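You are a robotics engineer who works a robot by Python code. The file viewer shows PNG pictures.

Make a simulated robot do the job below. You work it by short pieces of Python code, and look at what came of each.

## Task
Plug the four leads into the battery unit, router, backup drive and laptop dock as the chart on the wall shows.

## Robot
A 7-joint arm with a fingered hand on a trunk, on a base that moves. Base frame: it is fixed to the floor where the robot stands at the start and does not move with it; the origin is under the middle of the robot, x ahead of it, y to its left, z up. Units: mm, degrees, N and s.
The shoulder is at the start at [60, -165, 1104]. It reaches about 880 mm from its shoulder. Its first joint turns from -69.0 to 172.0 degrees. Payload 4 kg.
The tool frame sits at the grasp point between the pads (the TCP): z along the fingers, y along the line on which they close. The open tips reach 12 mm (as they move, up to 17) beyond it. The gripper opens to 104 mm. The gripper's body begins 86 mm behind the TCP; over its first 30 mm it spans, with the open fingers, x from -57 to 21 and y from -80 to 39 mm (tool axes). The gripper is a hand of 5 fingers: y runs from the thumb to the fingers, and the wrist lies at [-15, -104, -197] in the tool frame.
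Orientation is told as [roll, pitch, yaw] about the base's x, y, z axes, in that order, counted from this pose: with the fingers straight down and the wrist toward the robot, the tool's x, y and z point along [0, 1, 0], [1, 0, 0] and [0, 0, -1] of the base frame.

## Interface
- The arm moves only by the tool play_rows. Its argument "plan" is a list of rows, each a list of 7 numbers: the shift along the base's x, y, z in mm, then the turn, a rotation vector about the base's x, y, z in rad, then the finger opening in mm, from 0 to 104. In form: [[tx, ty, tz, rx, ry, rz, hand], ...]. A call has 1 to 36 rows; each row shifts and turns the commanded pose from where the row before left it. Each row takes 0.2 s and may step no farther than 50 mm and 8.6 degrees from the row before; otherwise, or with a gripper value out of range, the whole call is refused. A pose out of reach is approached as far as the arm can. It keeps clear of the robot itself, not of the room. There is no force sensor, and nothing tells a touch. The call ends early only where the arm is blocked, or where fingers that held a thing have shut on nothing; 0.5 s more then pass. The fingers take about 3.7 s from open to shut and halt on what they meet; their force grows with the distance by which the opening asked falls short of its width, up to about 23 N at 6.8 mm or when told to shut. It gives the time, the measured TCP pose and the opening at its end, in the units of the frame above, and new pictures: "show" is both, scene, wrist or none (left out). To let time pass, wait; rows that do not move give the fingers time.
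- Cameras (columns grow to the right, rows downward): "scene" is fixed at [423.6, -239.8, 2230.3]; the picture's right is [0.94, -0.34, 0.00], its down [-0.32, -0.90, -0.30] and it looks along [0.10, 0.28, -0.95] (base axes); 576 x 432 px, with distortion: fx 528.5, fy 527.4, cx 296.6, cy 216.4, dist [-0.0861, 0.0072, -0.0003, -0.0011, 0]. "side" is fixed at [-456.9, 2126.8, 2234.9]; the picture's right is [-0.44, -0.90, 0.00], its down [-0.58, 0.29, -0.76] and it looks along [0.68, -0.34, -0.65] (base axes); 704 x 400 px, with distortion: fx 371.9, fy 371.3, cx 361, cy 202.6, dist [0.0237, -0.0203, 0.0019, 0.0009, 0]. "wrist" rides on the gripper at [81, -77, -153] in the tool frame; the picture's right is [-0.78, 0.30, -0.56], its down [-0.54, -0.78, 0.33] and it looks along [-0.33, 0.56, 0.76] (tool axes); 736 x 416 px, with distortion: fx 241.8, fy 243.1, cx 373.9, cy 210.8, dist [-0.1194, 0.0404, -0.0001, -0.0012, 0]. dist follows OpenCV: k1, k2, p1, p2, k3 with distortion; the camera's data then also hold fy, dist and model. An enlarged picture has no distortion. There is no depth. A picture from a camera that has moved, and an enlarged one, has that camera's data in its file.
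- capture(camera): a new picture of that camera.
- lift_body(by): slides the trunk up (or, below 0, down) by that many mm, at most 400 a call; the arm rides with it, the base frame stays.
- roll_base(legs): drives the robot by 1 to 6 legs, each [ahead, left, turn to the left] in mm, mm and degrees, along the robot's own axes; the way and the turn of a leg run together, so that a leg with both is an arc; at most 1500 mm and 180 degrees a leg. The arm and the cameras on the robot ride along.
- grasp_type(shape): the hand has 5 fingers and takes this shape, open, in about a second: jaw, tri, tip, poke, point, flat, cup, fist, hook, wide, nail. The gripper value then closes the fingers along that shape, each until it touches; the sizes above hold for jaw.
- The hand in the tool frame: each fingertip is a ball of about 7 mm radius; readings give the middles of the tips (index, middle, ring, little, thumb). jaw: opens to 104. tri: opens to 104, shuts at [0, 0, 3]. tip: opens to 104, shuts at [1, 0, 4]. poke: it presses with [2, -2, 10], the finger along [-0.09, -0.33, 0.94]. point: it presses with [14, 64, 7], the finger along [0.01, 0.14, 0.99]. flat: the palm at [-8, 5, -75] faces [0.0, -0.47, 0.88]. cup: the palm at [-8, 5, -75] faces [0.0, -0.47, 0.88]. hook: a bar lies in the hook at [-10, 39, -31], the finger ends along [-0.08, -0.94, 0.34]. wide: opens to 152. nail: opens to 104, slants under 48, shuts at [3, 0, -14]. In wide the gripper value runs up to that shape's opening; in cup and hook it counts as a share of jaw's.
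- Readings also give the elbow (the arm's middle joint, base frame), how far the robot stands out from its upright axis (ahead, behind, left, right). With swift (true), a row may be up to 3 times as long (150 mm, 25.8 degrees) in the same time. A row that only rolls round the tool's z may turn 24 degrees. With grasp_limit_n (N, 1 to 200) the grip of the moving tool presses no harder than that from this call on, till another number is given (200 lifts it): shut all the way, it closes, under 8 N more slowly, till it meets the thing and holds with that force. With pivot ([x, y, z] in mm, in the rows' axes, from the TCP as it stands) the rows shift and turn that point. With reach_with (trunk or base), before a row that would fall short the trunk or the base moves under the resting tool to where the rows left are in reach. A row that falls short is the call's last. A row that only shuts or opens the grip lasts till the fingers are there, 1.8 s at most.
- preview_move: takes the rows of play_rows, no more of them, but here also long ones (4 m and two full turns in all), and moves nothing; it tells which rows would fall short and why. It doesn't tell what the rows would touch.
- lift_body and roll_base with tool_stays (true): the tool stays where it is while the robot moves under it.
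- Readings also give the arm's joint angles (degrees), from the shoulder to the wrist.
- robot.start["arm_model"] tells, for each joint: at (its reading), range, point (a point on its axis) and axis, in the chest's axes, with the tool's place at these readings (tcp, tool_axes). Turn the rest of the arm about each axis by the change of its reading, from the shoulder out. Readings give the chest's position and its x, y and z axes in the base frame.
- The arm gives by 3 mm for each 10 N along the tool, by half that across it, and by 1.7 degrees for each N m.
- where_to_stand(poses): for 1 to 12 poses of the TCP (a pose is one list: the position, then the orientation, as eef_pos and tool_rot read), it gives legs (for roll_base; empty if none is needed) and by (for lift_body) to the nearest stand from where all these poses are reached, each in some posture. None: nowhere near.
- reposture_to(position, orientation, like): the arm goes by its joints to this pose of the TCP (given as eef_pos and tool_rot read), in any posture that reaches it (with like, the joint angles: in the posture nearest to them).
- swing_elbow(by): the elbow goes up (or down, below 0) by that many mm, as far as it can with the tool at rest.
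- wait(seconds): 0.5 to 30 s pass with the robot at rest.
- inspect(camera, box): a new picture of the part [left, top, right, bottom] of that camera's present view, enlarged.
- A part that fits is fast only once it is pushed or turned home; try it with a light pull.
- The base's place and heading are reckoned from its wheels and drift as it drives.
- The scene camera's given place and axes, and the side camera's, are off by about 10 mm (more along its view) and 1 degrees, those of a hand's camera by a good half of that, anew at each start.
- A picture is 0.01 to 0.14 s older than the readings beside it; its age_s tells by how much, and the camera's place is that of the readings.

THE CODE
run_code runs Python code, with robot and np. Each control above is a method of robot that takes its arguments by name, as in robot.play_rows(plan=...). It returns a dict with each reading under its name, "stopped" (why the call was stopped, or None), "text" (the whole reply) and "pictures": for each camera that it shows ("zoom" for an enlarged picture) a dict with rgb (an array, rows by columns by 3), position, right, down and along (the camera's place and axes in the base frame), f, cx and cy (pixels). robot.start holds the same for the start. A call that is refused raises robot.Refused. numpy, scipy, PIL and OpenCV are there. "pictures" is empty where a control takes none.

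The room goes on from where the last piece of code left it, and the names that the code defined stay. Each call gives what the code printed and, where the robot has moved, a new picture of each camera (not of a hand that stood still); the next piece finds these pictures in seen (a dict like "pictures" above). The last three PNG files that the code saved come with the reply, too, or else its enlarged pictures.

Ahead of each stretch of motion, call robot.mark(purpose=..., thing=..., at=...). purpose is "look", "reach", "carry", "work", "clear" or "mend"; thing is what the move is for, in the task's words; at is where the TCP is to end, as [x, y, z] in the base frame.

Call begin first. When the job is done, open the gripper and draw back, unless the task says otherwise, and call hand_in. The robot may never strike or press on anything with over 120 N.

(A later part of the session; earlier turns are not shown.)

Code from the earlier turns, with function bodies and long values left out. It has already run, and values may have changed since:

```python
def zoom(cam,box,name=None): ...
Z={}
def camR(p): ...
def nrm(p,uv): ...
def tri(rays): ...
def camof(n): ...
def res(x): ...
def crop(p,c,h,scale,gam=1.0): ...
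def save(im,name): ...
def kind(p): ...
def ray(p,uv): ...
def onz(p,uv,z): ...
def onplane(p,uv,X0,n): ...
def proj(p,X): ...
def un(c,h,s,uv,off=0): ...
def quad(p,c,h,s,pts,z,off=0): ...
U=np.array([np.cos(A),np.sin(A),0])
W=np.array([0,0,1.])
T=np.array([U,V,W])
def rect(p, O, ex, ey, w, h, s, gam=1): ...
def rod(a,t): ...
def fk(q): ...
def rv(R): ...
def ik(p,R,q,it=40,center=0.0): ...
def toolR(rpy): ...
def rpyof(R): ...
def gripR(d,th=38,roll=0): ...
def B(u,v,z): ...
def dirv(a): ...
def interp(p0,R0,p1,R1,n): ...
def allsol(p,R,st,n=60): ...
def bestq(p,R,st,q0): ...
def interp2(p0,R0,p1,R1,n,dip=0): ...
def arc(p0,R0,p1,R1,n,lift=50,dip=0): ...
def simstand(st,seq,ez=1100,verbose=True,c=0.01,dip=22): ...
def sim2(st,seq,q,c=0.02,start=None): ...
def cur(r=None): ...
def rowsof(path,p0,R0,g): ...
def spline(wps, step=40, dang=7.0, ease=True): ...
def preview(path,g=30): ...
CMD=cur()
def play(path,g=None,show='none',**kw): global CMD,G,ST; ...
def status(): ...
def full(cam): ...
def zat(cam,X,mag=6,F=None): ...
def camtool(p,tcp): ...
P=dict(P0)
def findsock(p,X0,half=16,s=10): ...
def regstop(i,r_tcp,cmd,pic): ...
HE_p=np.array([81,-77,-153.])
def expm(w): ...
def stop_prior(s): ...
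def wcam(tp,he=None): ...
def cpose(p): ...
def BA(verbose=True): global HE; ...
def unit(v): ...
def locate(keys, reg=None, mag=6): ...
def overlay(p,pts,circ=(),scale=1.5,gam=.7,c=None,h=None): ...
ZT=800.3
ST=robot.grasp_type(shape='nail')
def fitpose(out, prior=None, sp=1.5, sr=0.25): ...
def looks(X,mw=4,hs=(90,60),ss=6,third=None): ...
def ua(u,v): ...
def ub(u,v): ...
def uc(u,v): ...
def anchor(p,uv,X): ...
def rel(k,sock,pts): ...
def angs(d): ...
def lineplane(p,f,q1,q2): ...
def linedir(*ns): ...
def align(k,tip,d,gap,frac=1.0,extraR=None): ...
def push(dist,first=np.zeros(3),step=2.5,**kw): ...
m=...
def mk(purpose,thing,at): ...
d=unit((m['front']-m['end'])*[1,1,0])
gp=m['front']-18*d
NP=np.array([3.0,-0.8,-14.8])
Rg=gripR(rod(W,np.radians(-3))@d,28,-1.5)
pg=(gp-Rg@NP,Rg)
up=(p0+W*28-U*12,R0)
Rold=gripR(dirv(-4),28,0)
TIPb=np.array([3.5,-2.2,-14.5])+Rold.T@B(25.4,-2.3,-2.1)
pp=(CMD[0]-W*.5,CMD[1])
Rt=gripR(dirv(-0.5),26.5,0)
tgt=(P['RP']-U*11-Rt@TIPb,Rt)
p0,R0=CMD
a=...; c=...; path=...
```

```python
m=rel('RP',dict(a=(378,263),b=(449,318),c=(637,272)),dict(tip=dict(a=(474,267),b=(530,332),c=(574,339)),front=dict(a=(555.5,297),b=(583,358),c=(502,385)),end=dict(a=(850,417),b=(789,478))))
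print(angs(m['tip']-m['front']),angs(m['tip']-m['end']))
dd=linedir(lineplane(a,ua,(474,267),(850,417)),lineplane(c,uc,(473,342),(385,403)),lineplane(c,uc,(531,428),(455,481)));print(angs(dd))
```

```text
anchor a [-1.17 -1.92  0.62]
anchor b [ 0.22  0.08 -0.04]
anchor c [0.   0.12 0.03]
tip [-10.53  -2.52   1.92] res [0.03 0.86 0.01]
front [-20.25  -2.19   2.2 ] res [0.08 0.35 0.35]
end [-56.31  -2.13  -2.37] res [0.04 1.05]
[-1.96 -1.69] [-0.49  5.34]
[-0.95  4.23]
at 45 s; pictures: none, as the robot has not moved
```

```python
tip=(m['tip']+m['front']+9.6*dd)/2
tg=align('RP',tip,dd,2.5,.8)
play(interp(*CMD,*tg,3),0)
a,b,c=looks(P['RP']-U*15)
```

```text
t 45.8 uvz [721.82 -23.41 831.2 ] err [-1.74 -1.06 -0.49] rot err [ 0.11 -0.18  0.14] gap 5.7 idx [4.0, 9.0, -12.8] thumb [3.3, -12.4, -16.1]
  q [88.3, 70.3, -104.2, 99.9, 49.5, -96.6, 157.0] elbow [ 436. -163. 1097.] chest [4.8, 188.0, 1104.3] [0.9, 188.4, 42.8]
   ["joints allow a turn about the tool's z of: [30.0, -120.0]"]
at 46 s; pictures: scene, wrist, side, a.png, b.png, c.png
```

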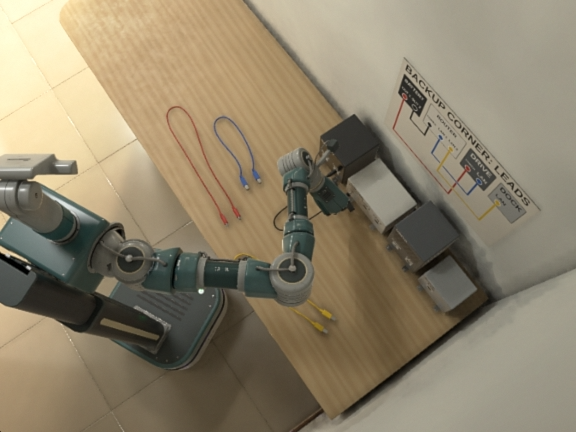

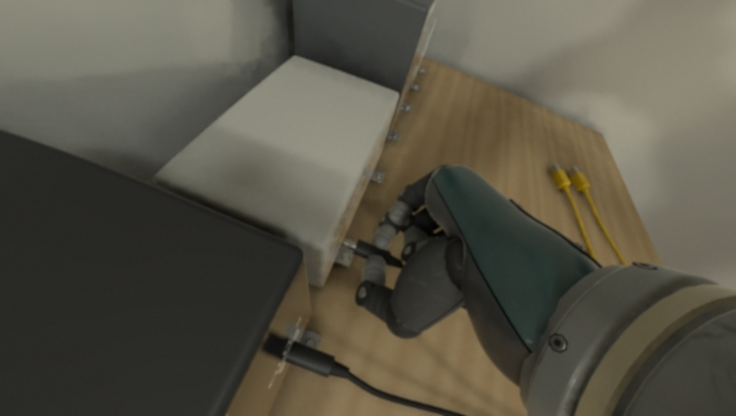

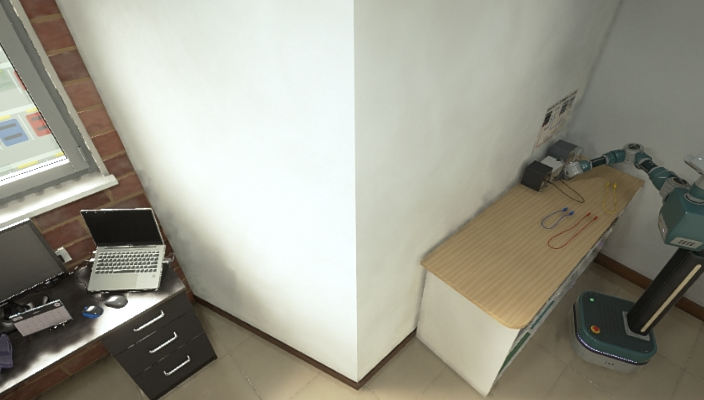

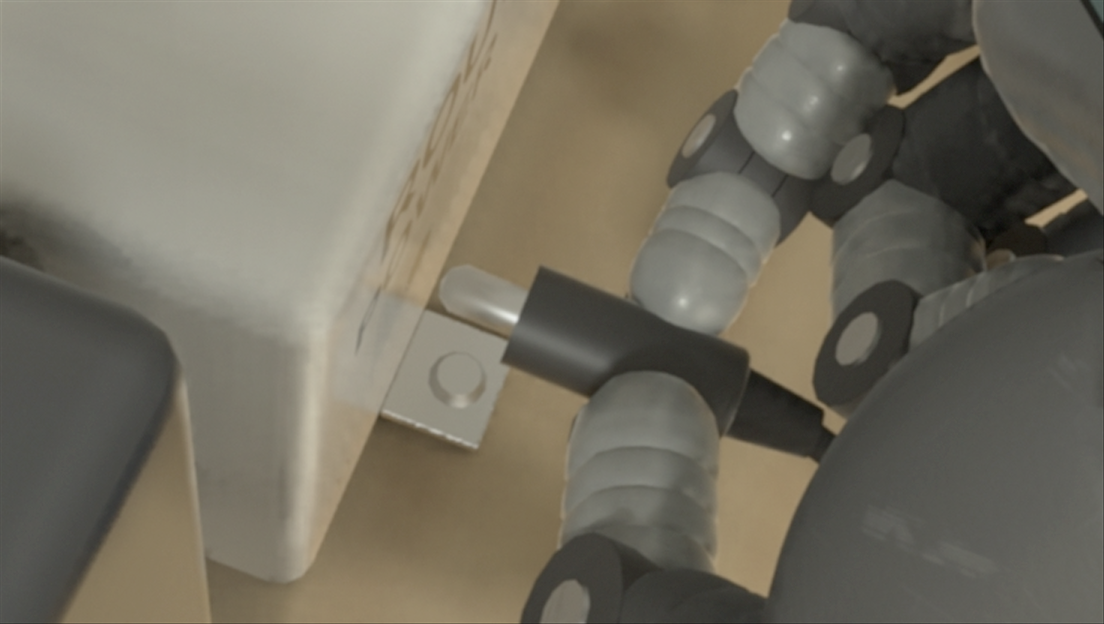

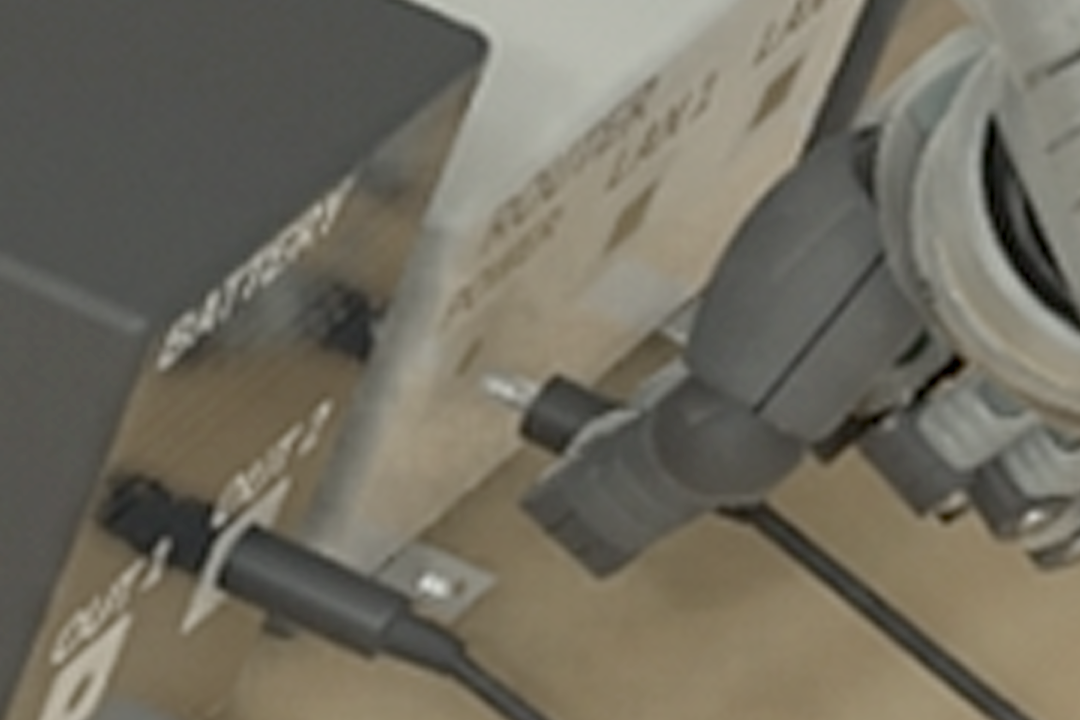

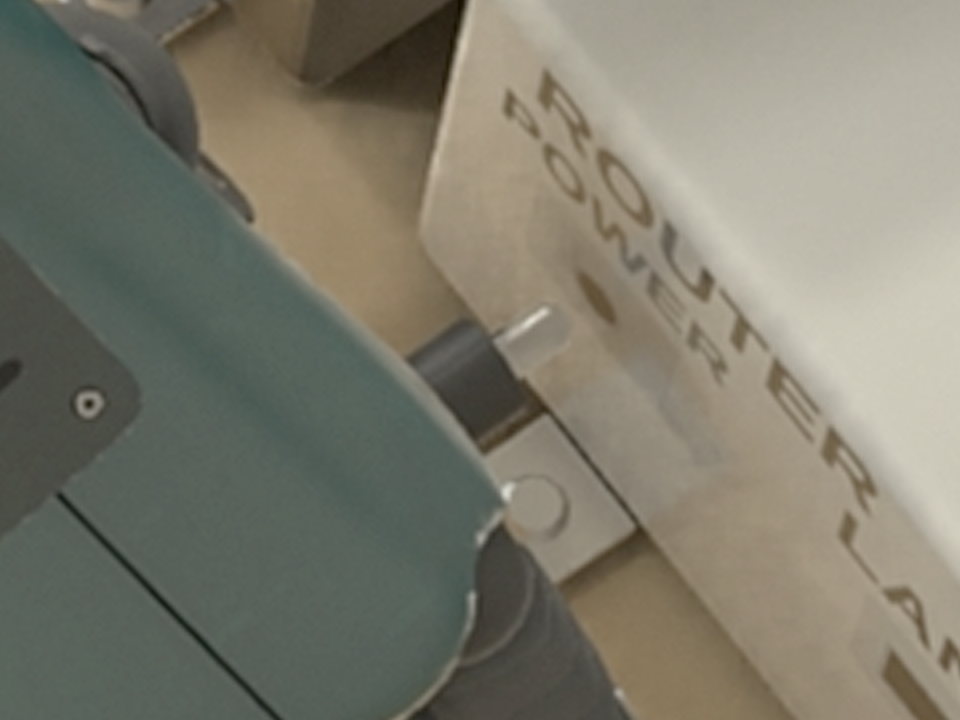

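```python
m=rel('RP',dict(a=(419,263),b=(471,356),c=(596,297)),dict(tip=dict(a=(439,283),b=(484,380),c=(568,317)),front=dict(a=(520.5,314),b=(540,402),c=(497,361))))
def enh(im):
    x=im.astype(float);lo,hi=np.percentile(x,[1,99.5]);return np.clip((x-lo)/(hi-lo)*255,0,255).astype(np.uint8)
save(enh(crop(a,ua(430,275),45,8)),'a.png')
```

```text
anchor a [-1.7  -0.86  0.25]
anchor b [ 0.41  0.38 -0.43]
anchor c [ 0.12 -0.21 -0.01]
tip [-2.86  0.38 -2.33] res [0.07 0.61 0.22]
front [-12.64   0.73  -1.3 ] res [0.08 0.7  0.3 ]
at 46 s; pictures: a.png
```

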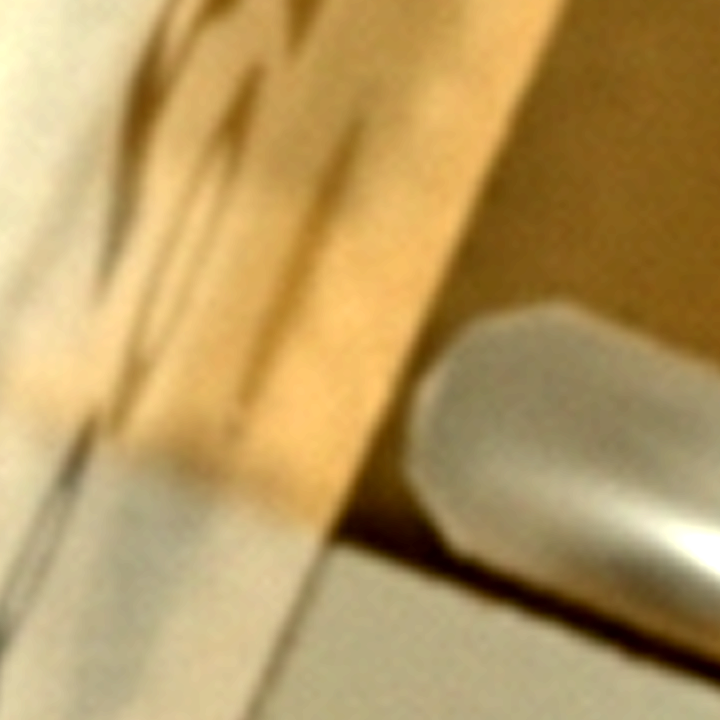

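```python
m=rel('RP',dict(a=(418.8,257.6),b=(471,356),c=(596,297)),dict(tip=dict(a=(440.7,281),b=(484,380),c=(568,317)),front=dict(a=(520.5,314),b=(540,402),c=(497,361))))
tip=(m['tip']+m['front']+9.6*U)/2
tg=align('RP',tip,U,1.2)
play([tg],0)
a,b,c=looks(P['RP']-U*15)
save(np.hstack([enh(crop(a,proj(a,P['RP'])[0],45,6)),enh(crop(c,uc(570,320),30,9))]),'a.png');print(proj(a,P['RP']))
```

```text
anchor a [-1.95 -0.37 -0.  ]
anchor b [ 0.41  0.38 -0.43]
anchor c [ 0.12 -0.21 -0.01]
tip [-3.11  0.54 -2.52] res [0.02 0.27 0.12]
front [-12.81   1.04  -1.8 ] res [0.17 0.33 0.63]
t 46.5 uvz [723.61 -25.1  833.6 ] err [-1.92 -1.95 -0.24] rot err [ 0.11 -0.18  0.14] gap 5.7 idx [4.0, 9.0, -12.8] thumb [3.3, -12.4, -16.1]
  q [88.5, 70.3, -104.0, 99.6, 49.6, -96.6, 156.5] elbow [ 436. -163. 1097.] chest [4.7, 188.0, 1104.3] [0.9, 188.4, 42.8]
   ["joints allow a turn about the tool's z of: [30.0, -120.0]"]
[[289.43 174.3 ]]
at 46 s; pictures: scene, wrist, side, b.png, c.png, a.png
```

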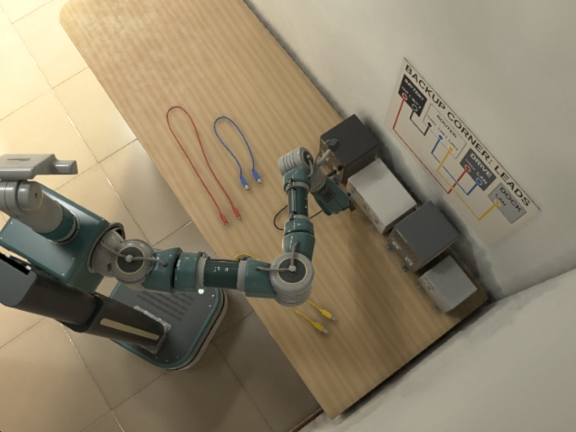

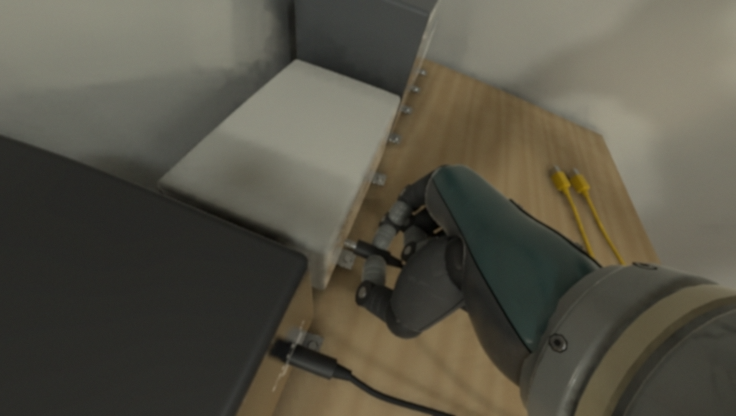

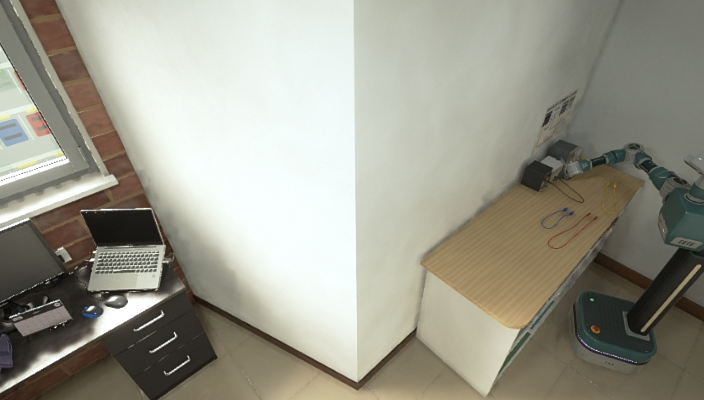

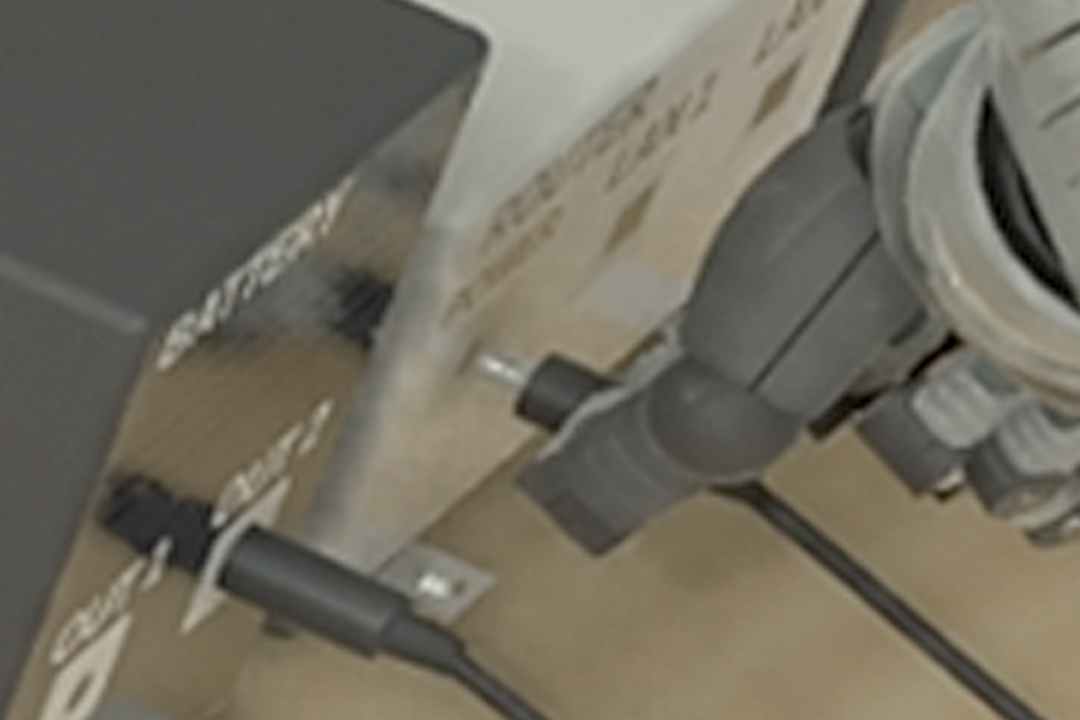

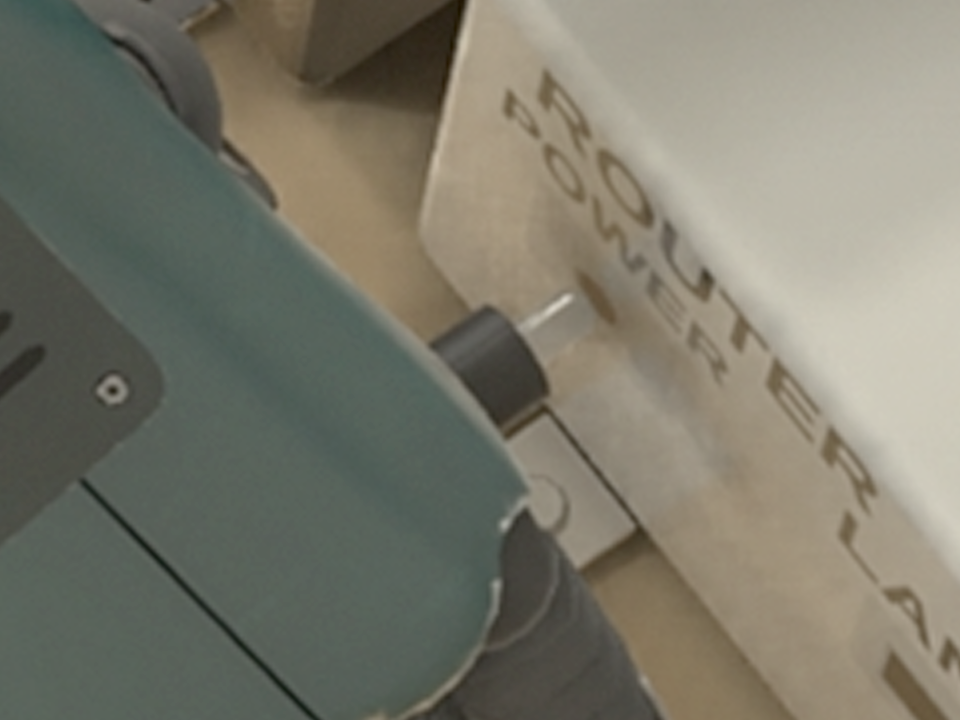

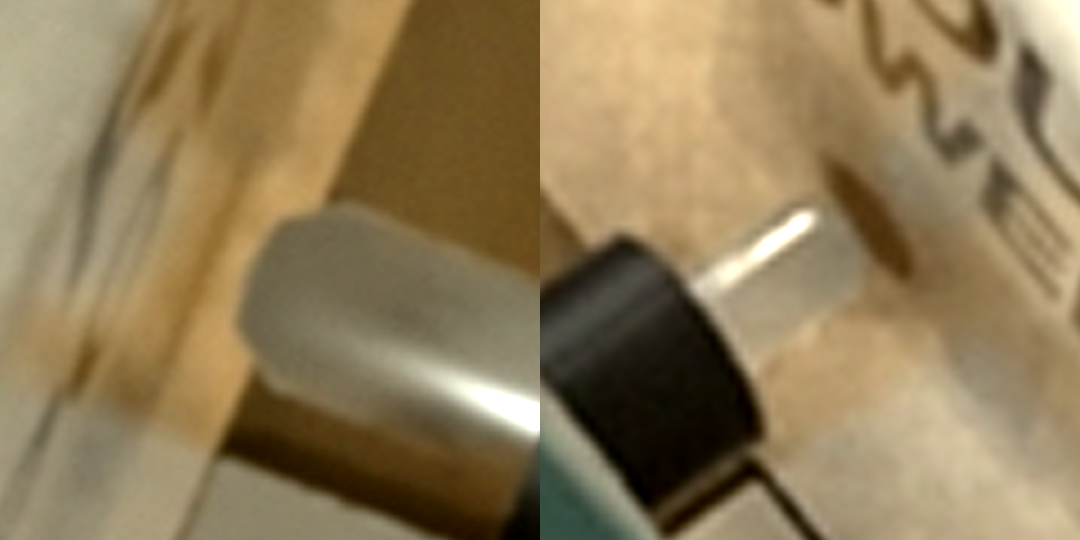

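```python
mk('work','black lead',CMD[0]+U*18.5)
push(18.5,step=2.3)
a,b,c=looks(P['RP']-U*15)
```

```text
t 48.8 uvz [738.6  -25.94 832.9 ] err [-5.43 -2.79 -0.94] rot err [0.01 0.12 0.04] gap 5.3 idx [4.2, 9.4, -13.4] thumb [0.9, -11.5, -16.2]
  q [88.0, 68.4, -103.4, 95.2, 49.9, -95.4, 154.3] elbow [ 448. -155. 1094.] chest [1.4, 187.5, 1103.4] [0.7, 188.4, 42.8]
   ["joints allow a turn about the tool's z of: [30.0, -110.0]"]
at 49 s; pictures: scene, wrist, side, a.png, b.png, c.png
```

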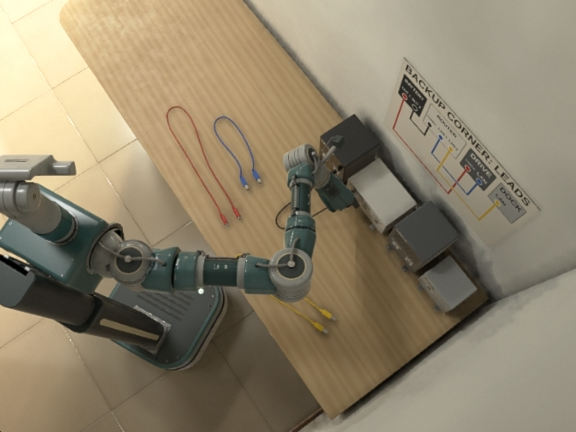

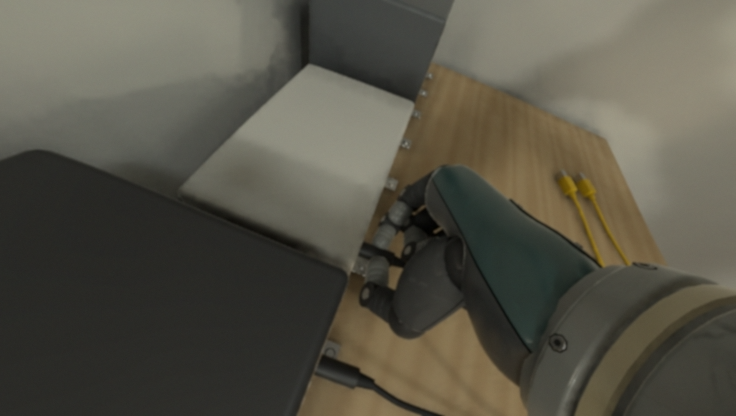

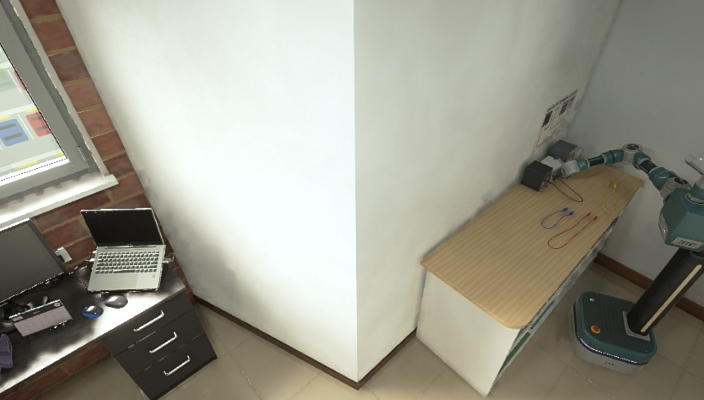

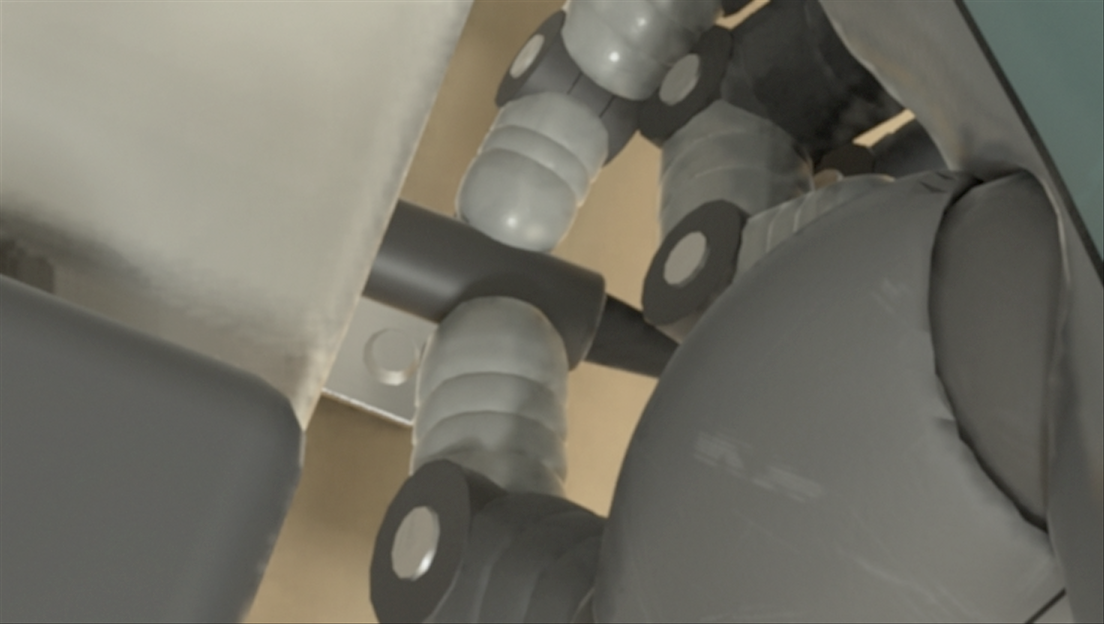

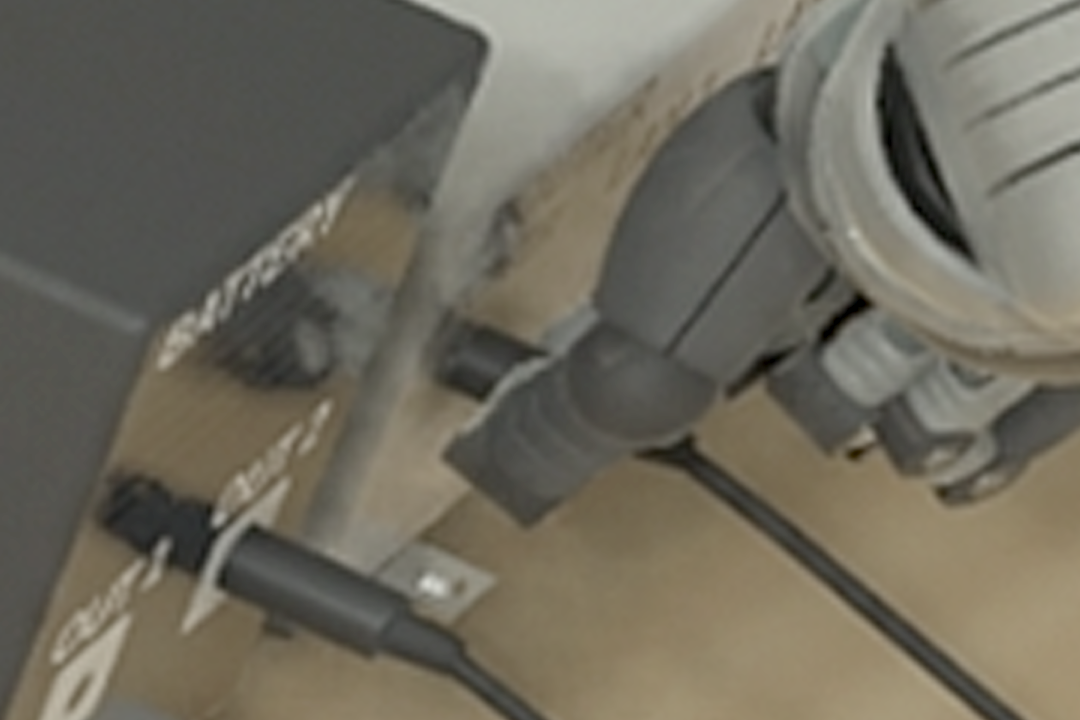

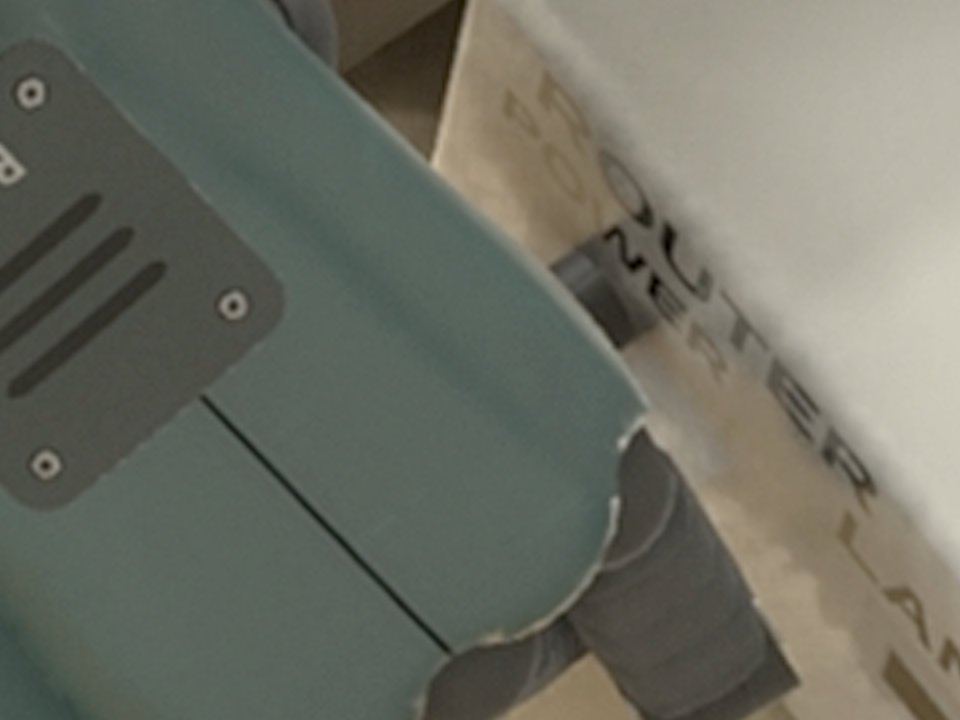

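```python
def pulltest(k,extra=1.5,back=4.5):
    global a,b,c
    p0,R0=CMD
    play(([(p0+U*extra,R0)]*2 if extra else [])+[(p0-U*back/2,R0),(p0-U*back,R0)],0)
    b0=zat('side',P[k]-U*15);c0=zat('scene',P[k]-U*15)
    p0,R0=CMD
    play([(p0,R0),(p0,R0),(p0-U*2,R0),(p0-U*4,R0)],0,grasp_limit_n=4)
    a,b,c=looks(P[k]-U*15)
    save(np.hstack([crop(x,(352,203),(45,35),6,.7) for x in (b0,b)]),'b.png')
    save(np.hstack([crop(x,(310,205),(45,35),6,.7) for x in (c0,c)]),'c.png')
pulltest('RP')
```

```text
t 49.9 uvz [738.27 -25.63 832.6 ] err [-1.25 -2.49 -1.24] rot err [ 0.11  0.02 -0.06] gap 5.3 idx [4.2, 9.4, -13.4] thumb [1.8, -12.0, -15.3]
  q [87.9, 68.7, -103.2, 95.8, 49.7, -95.7, 154.7] elbow [ 446. -156. 1093.] chest [3.5, 188.7, 1103.7] [1.0, 188.4, 42.8]
   ["joints allow a turn about the tool's z of: [30.0, -110.0]"]
t 51.1 uvz [736.21 -24.49 834.6 ] err [ 0.69 -1.35  0.76] rot err [0.21 0.02 0.04] gap 5.9 idx [4.2, 9.4, -13.4] thumb [5.4, -12.3, -15.4]
  q [88.0, 69.1, -103.1, 96.7, 49.6, -96.0, 154.9] elbow [ 443. -158. 1093.] chest [4.8, 187.3, 1102.8] [1.0, 188.4, 42.8]
   ["joints allow a turn about the tool's z of: [30.0, -110.0]"]
at 51 s; pictures: scene, wrist, side, a.png, b.png, c.png
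```

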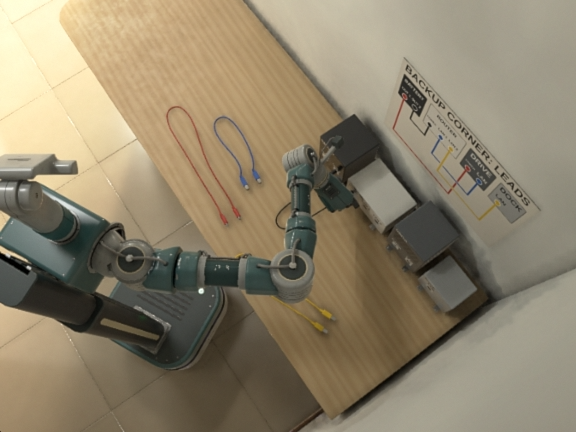

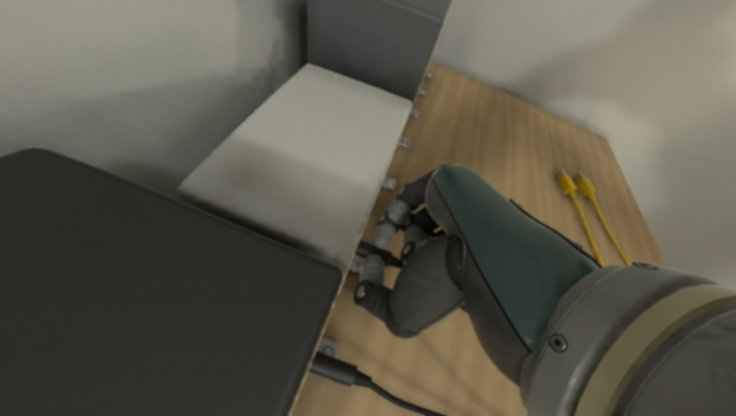

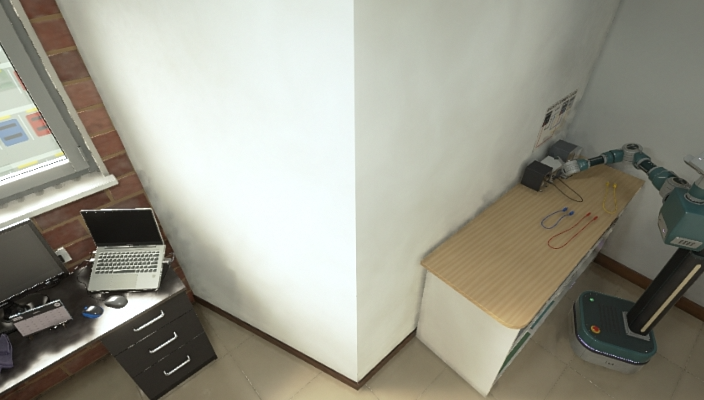

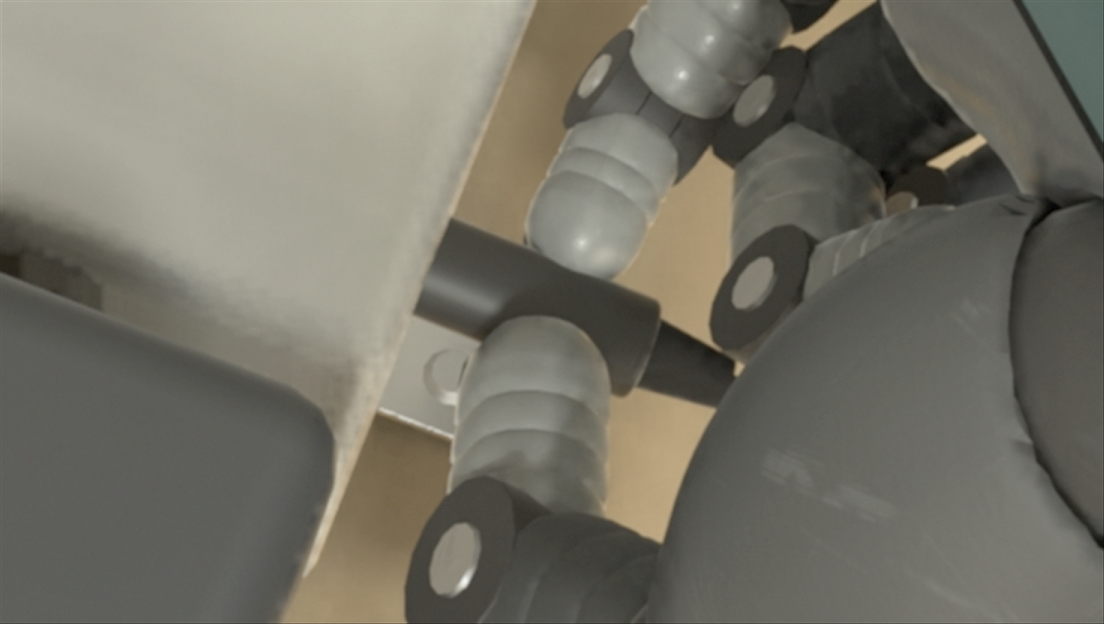

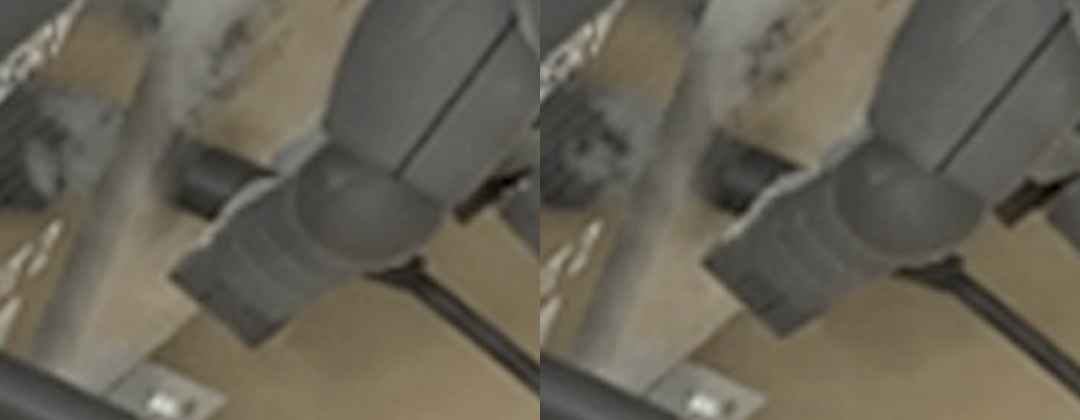

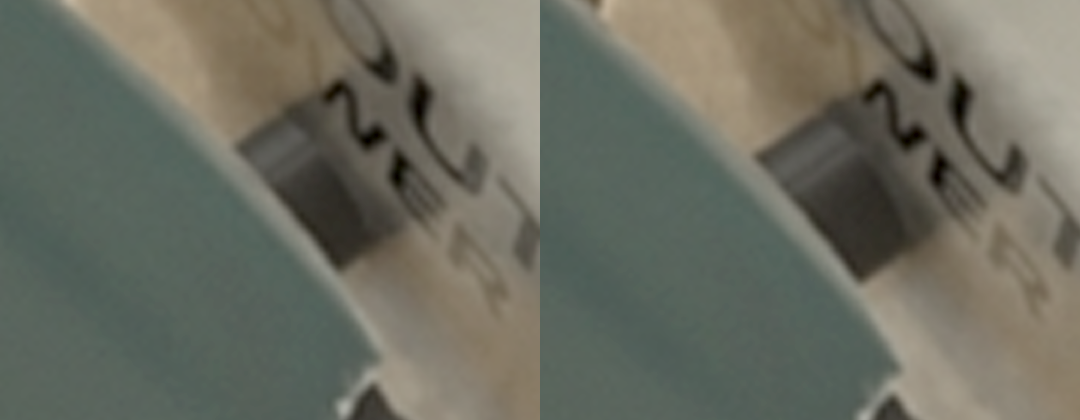

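```python
def chest(): return np.array(ST['chest position']),camR(dict(zip(['right','down','along'],ST['chest axes'])))
def ikw(pose,q,c=0.05):
    C,Rc=chest()
    for i in range(3): q,e,ps=ik(Rc.T@(pose[0]-C),Rc.T@pose[1],q,30,c)
    return q,e
def fkw(q):
    C,Rc=chest();p,R,ps,_=fk(q);return Rc@p+C,Rc@R,ps@Rc.T+C
# blue plugs from the close wrist view
pb=Z['w2e']
def plugbox(p,pts,z):
    Q=np.array([onz(p,q,z) for q in pts]);fr=(Q[0]+Q[1])/2;re=(Q[2]+Q[3])/2
    print('front',T@fr,'dir',angs(fr-re),'len',np.linalg.norm(fr-re),'w',np.linalg.norm(Q[0]-Q[1]),np.linalg.norm(Q[2]-Q[3]));return fr,unit(fr-re)
bA=plugbox(pb,[(484,100),(442,146),(399,49),(355,92)],ZT+15)
bB=plugbox(pb,[(335,250),(288,302),(246,196),(197,245)],ZT+15)
q0=np.array(ST['joint angles'])
ret=(B(665,-5,935),gripR(dirv(-5),24));qa,e=ikw(ret,q0);print(qa,e)
hv=(B(560,215,925),gripR(dirv(-92),24));qb,e=ikw(hv,[85,30,-110,65,-62,108,78]);print(qb,e)
for s in np.linspace(0,1,9):
    p,R,ps=fkw(qa+(qb-qa)*s);print(round(s,2),(T@p).round(),'cam',(T@(p+R@HE_p)).round(),'wr',(T@ps[5]).round())
for th in (30,33,36): print(th,ikw((B(564,196,814),gripR(bA[1],th)),qb,.3))
```

```text
front [562.06 174.37 815.3 ] dir [-97.07   0.  ] len 24.91702348568674 w 12.732569645770791 12.514481911543824
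front [522.32 179.9  815.3 ] dir [-96.5   0. ] len 24.090072932424786 w 12.13977129803097 11.96851273342809
[ 104.32   72.15 -105.45  112.46   59.39 -114.89  162.26] 9.167934764310192e-05
[  99.74   34.48 -106.91   76.04  -51.11  114.19   79.97] 5.66049287886305e-05
0.0 [665.  -5. 935.] cam [ 683.   71. 1108.] wr [ 581.  107. 1109.]
0.12 [761. 100. 958.] cam [ 704.  140. 1134.] wr [ 598.  128. 1108.]
0.25 [ 803.  220. 1010.] cam [ 688.  212. 1160.] wr [ 614.  150. 1108.]
0.38 [ 777.  331. 1052.] cam [ 640.  265. 1165.] wr [ 628.  174. 1106.]
0.5 [ 703.  407. 1055.] cam [ 585.  285. 1141.] wr [ 640.  198. 1105.]
0.62 [ 617.  427. 1017.] cam [ 552.  270. 1101.] wr [ 650.  224. 1104.]
0.75 [556. 388. 958.] cam [ 555.  235. 1070.] wr [ 658.  250. 1102.]
0.88 [539. 306. 917.] cam [ 590.  204. 1069.] wr [ 664.  277. 1101.]
1.0 [560. 215. 925.] cam [ 637.  201. 1098.] wr [ 668.  305. 1099.]
30 (array([  90.48,   31.8 , -114.4 ,   69.29,  -54.96,  106.46,   77.76]), np.float64(0.0002409521942635387))
33 (array([  90.31,   29.89, -115.73,   67.31,  -54.56,  108.05,   78.61]), np.float64(0.0002622443610535696))
36 (array([  90.05,   27.99, -117.05,   65.26,  -54.16,  109.67,   79.38]), np.float64(0.00028631310253145924))
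at 51 s; pictures: none, as the robot has not moved
```

```python
ret=(B(600,10,985),gripR(dirv(-2),22,22));qa,e=ikw(ret,q0);print(qa,e)
hv=(B(548,200,980),gripR(dirv(-85),22,14));qb,e=ikw(hv,[85,30,-110,65,-62,108,78]);print(qb,e)
for s in np.linspace(0,1,7):
    p,R,ps=fkw(qa+(qb-qa)*s);print(round(s,2),(T@p).round(),'cam',(T@(p+R@HE_p)).round())
p0,R0=CMD
path=spline([CMD,(p0+W*12-U*3,R0),(p0+W*40-U*20,R0),ret],38)
preview(path,24)
mk('clear','black lead',ret[0])
play([CMD],24)
play(path,np.linspace(24,50,len(path)))
mk('reach','blue lead',hv[0])
try:
    r=robot.reposture_to(position=[float(x) for x in hv[0]],orientation=[float(x) for x in rpyof(hv[1])],like=[float(x) for x in qb])
    ST=r;CMD=hv;print(r['stopped']);status()
except robot.Refused as ex: print('refused',ex)
```

```text
[ 103.76   86.76  -86.94  124.89   76.05 -110.63  161.39] 9.463368457240244e-05
[ 109.33   40.27 -104.76   92.93  -57.42  111.92   84.58] 4.656177113714963e-05
0.0 [600.  10. 985.] cam [ 618.   16. 1174.]
0.17 [ 716.  141. 1066.] cam [ 636.  102. 1233.]
0.33 [ 716.  277. 1167.] cam [ 587.  183. 1269.]
0.5 [ 615.  379. 1188.] cam [ 513.  228. 1238.]
0.67 [ 510.  396. 1105.] cam [ 484.  219. 1167.]
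0.83 [488. 317. 998.] cam [ 522.  186. 1129.]
1.0 [548. 200. 980.] cam [ 582.  185. 1166.]
every row is in reach
t 52.6 uvz [735.01 -24.34 833.7 ] err [-0.52 -1.19 -0.14] rot err [ 0.21  0.02 -0.06] gap 24.4 idx [3.4, 19.8, -13.4] thumb [2.2, -19.6, -14.7]
  q [88.0, 69.2, -103.1, 96.8, 49.6, -96.0, 155.0] elbow [ 442. -156. 1096.] chest [4.2, 187.1, 1103.8] [0.8, 188.4, 42.8]
   ["joints allow a turn about the tool's z of: [30.0, -110.0]"]
t 54.6 uvz [598.94   6.88 985.5 ] err [-1.06 -3.12  0.5 ] rot err [ 0.01  0.19 -0.13] gap 50.0 idx [0.4, 31.3, -11.8] thumb [1.3, -33.1, -12.9]
  q [101.6, 87.3, -84.5, 125.0, 76.1, -110.8, 160.9] elbow [ 365. -231. 1116.] chest [3.9, 187.3, 1103.8] [0.9, 188.4, 42.8]
   ["joints allow a turn about the tool's z of: [10.0, -120.0]"]
None
t 60.0 uvz [548.52 199.7  979.6 ] err [ 0.52 -0.3  -0.4 ] rot err [0.06 0.41 0.12] gap 50.0 idx [0.4, 31.3, -11.8] thumb [1.3, -33.1, -12.9]
  q [109.9, 40.7, -105.5, 93.4, -57.0, 111.7, 84.2] elbow [ 504.  -14. 1190.] chest [4.4, 189.8, 1103.9] [0.9, 188.4, 42.8]
at 60 s; pictures: scene, wrist, side
```

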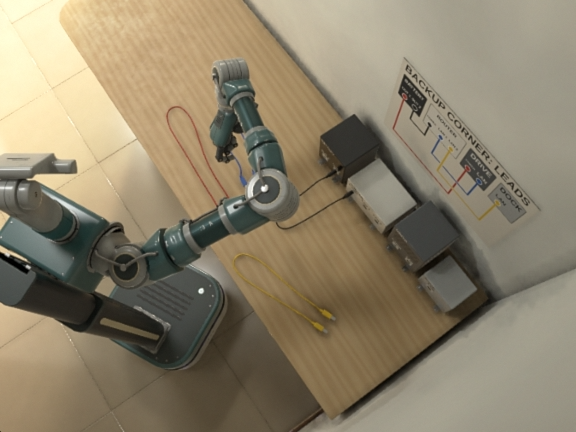

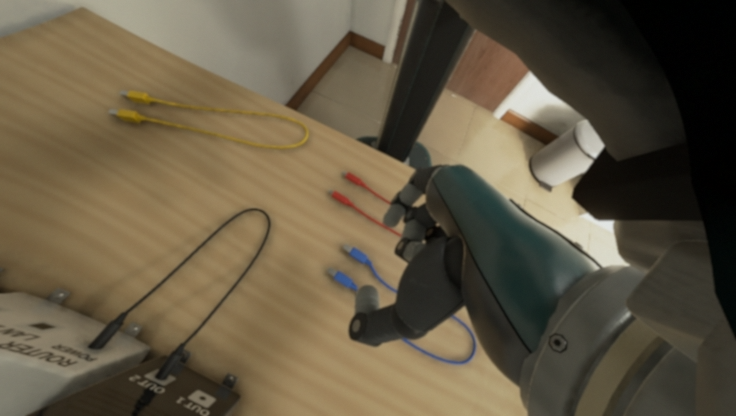

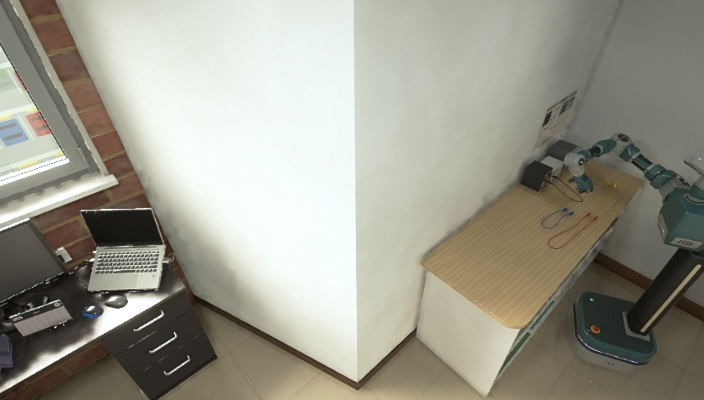

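```python
TP=np.array([0.6,-0.8,3.5])
fr,d=bA;gp=fr-18*d;gp[2]=ZT+9.5
Rg=gripR(d,35,-3);pg=(gp-Rg@TP,Rg)
hov=(pg[0]+W*28,Rg)
Rv=gripR(U,35,87);tgt=(P['L1']-U*45-Rv@TP,Rv)
path=spline([CMD,hov],30)
preview(path+[pg]+spline([pg,(pg[0]+W*50,Rg),(B(620,40,915),gripR(dirv(-45),35,40)),(tgt[0]+W*25-U*15,Rv),tgt],45,8))
mk('reach','blue lead',pg[0])
ST=robot.grasp_type(shape='tip');G=104
play(path,np.linspace(85,26,len(path)))
if ST['finger_gap']>30: play([CMD],26)
a,b,c=looks(gp)
```

```text
every row is in reach
t 62.6 uvz [563.99 193.49 840.3 ] err [ 0.07 -1.3  -0.06] rot err [ 0.2  -0.02 -0.04] gap 33.9 idx [0.3, 22.8, 4.2] thumb [-0.2, -24.4, 2.5]
  q [93.8, 29.3, -119.3, 66.9, -49.5, 111.2, 77.6] elbow [ 522.   59. 1114.] chest [4.6, 190.2, 1104.1] [0.9, 188.4, 42.8]
   ["joints allow a turn about the tool's z of: [90.0, -30.0]"]
t 63.3 uvz [564.09 193.46 840.2 ] err [ 0.16 -1.33 -0.16] rot err [ 0.21  0.07 -0.14] gap 26.8 idx [0.7, 17.0, 3.4] thumb [0.0, -18.9, 2.2]
  q [93.8, 29.3, -119.3, 66.8, -49.5, 111.2, 77.5] elbow [ 522.   59. 1114.] chest [4.7, 190.2, 1104.1] [0.8, 188.4, 42.8]
   ["joints allow a turn about the tool's z of: [90.0, -30.0]"]
at 63 s; pictures: scene, wrist, side, a.png, b.png, c.png
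```

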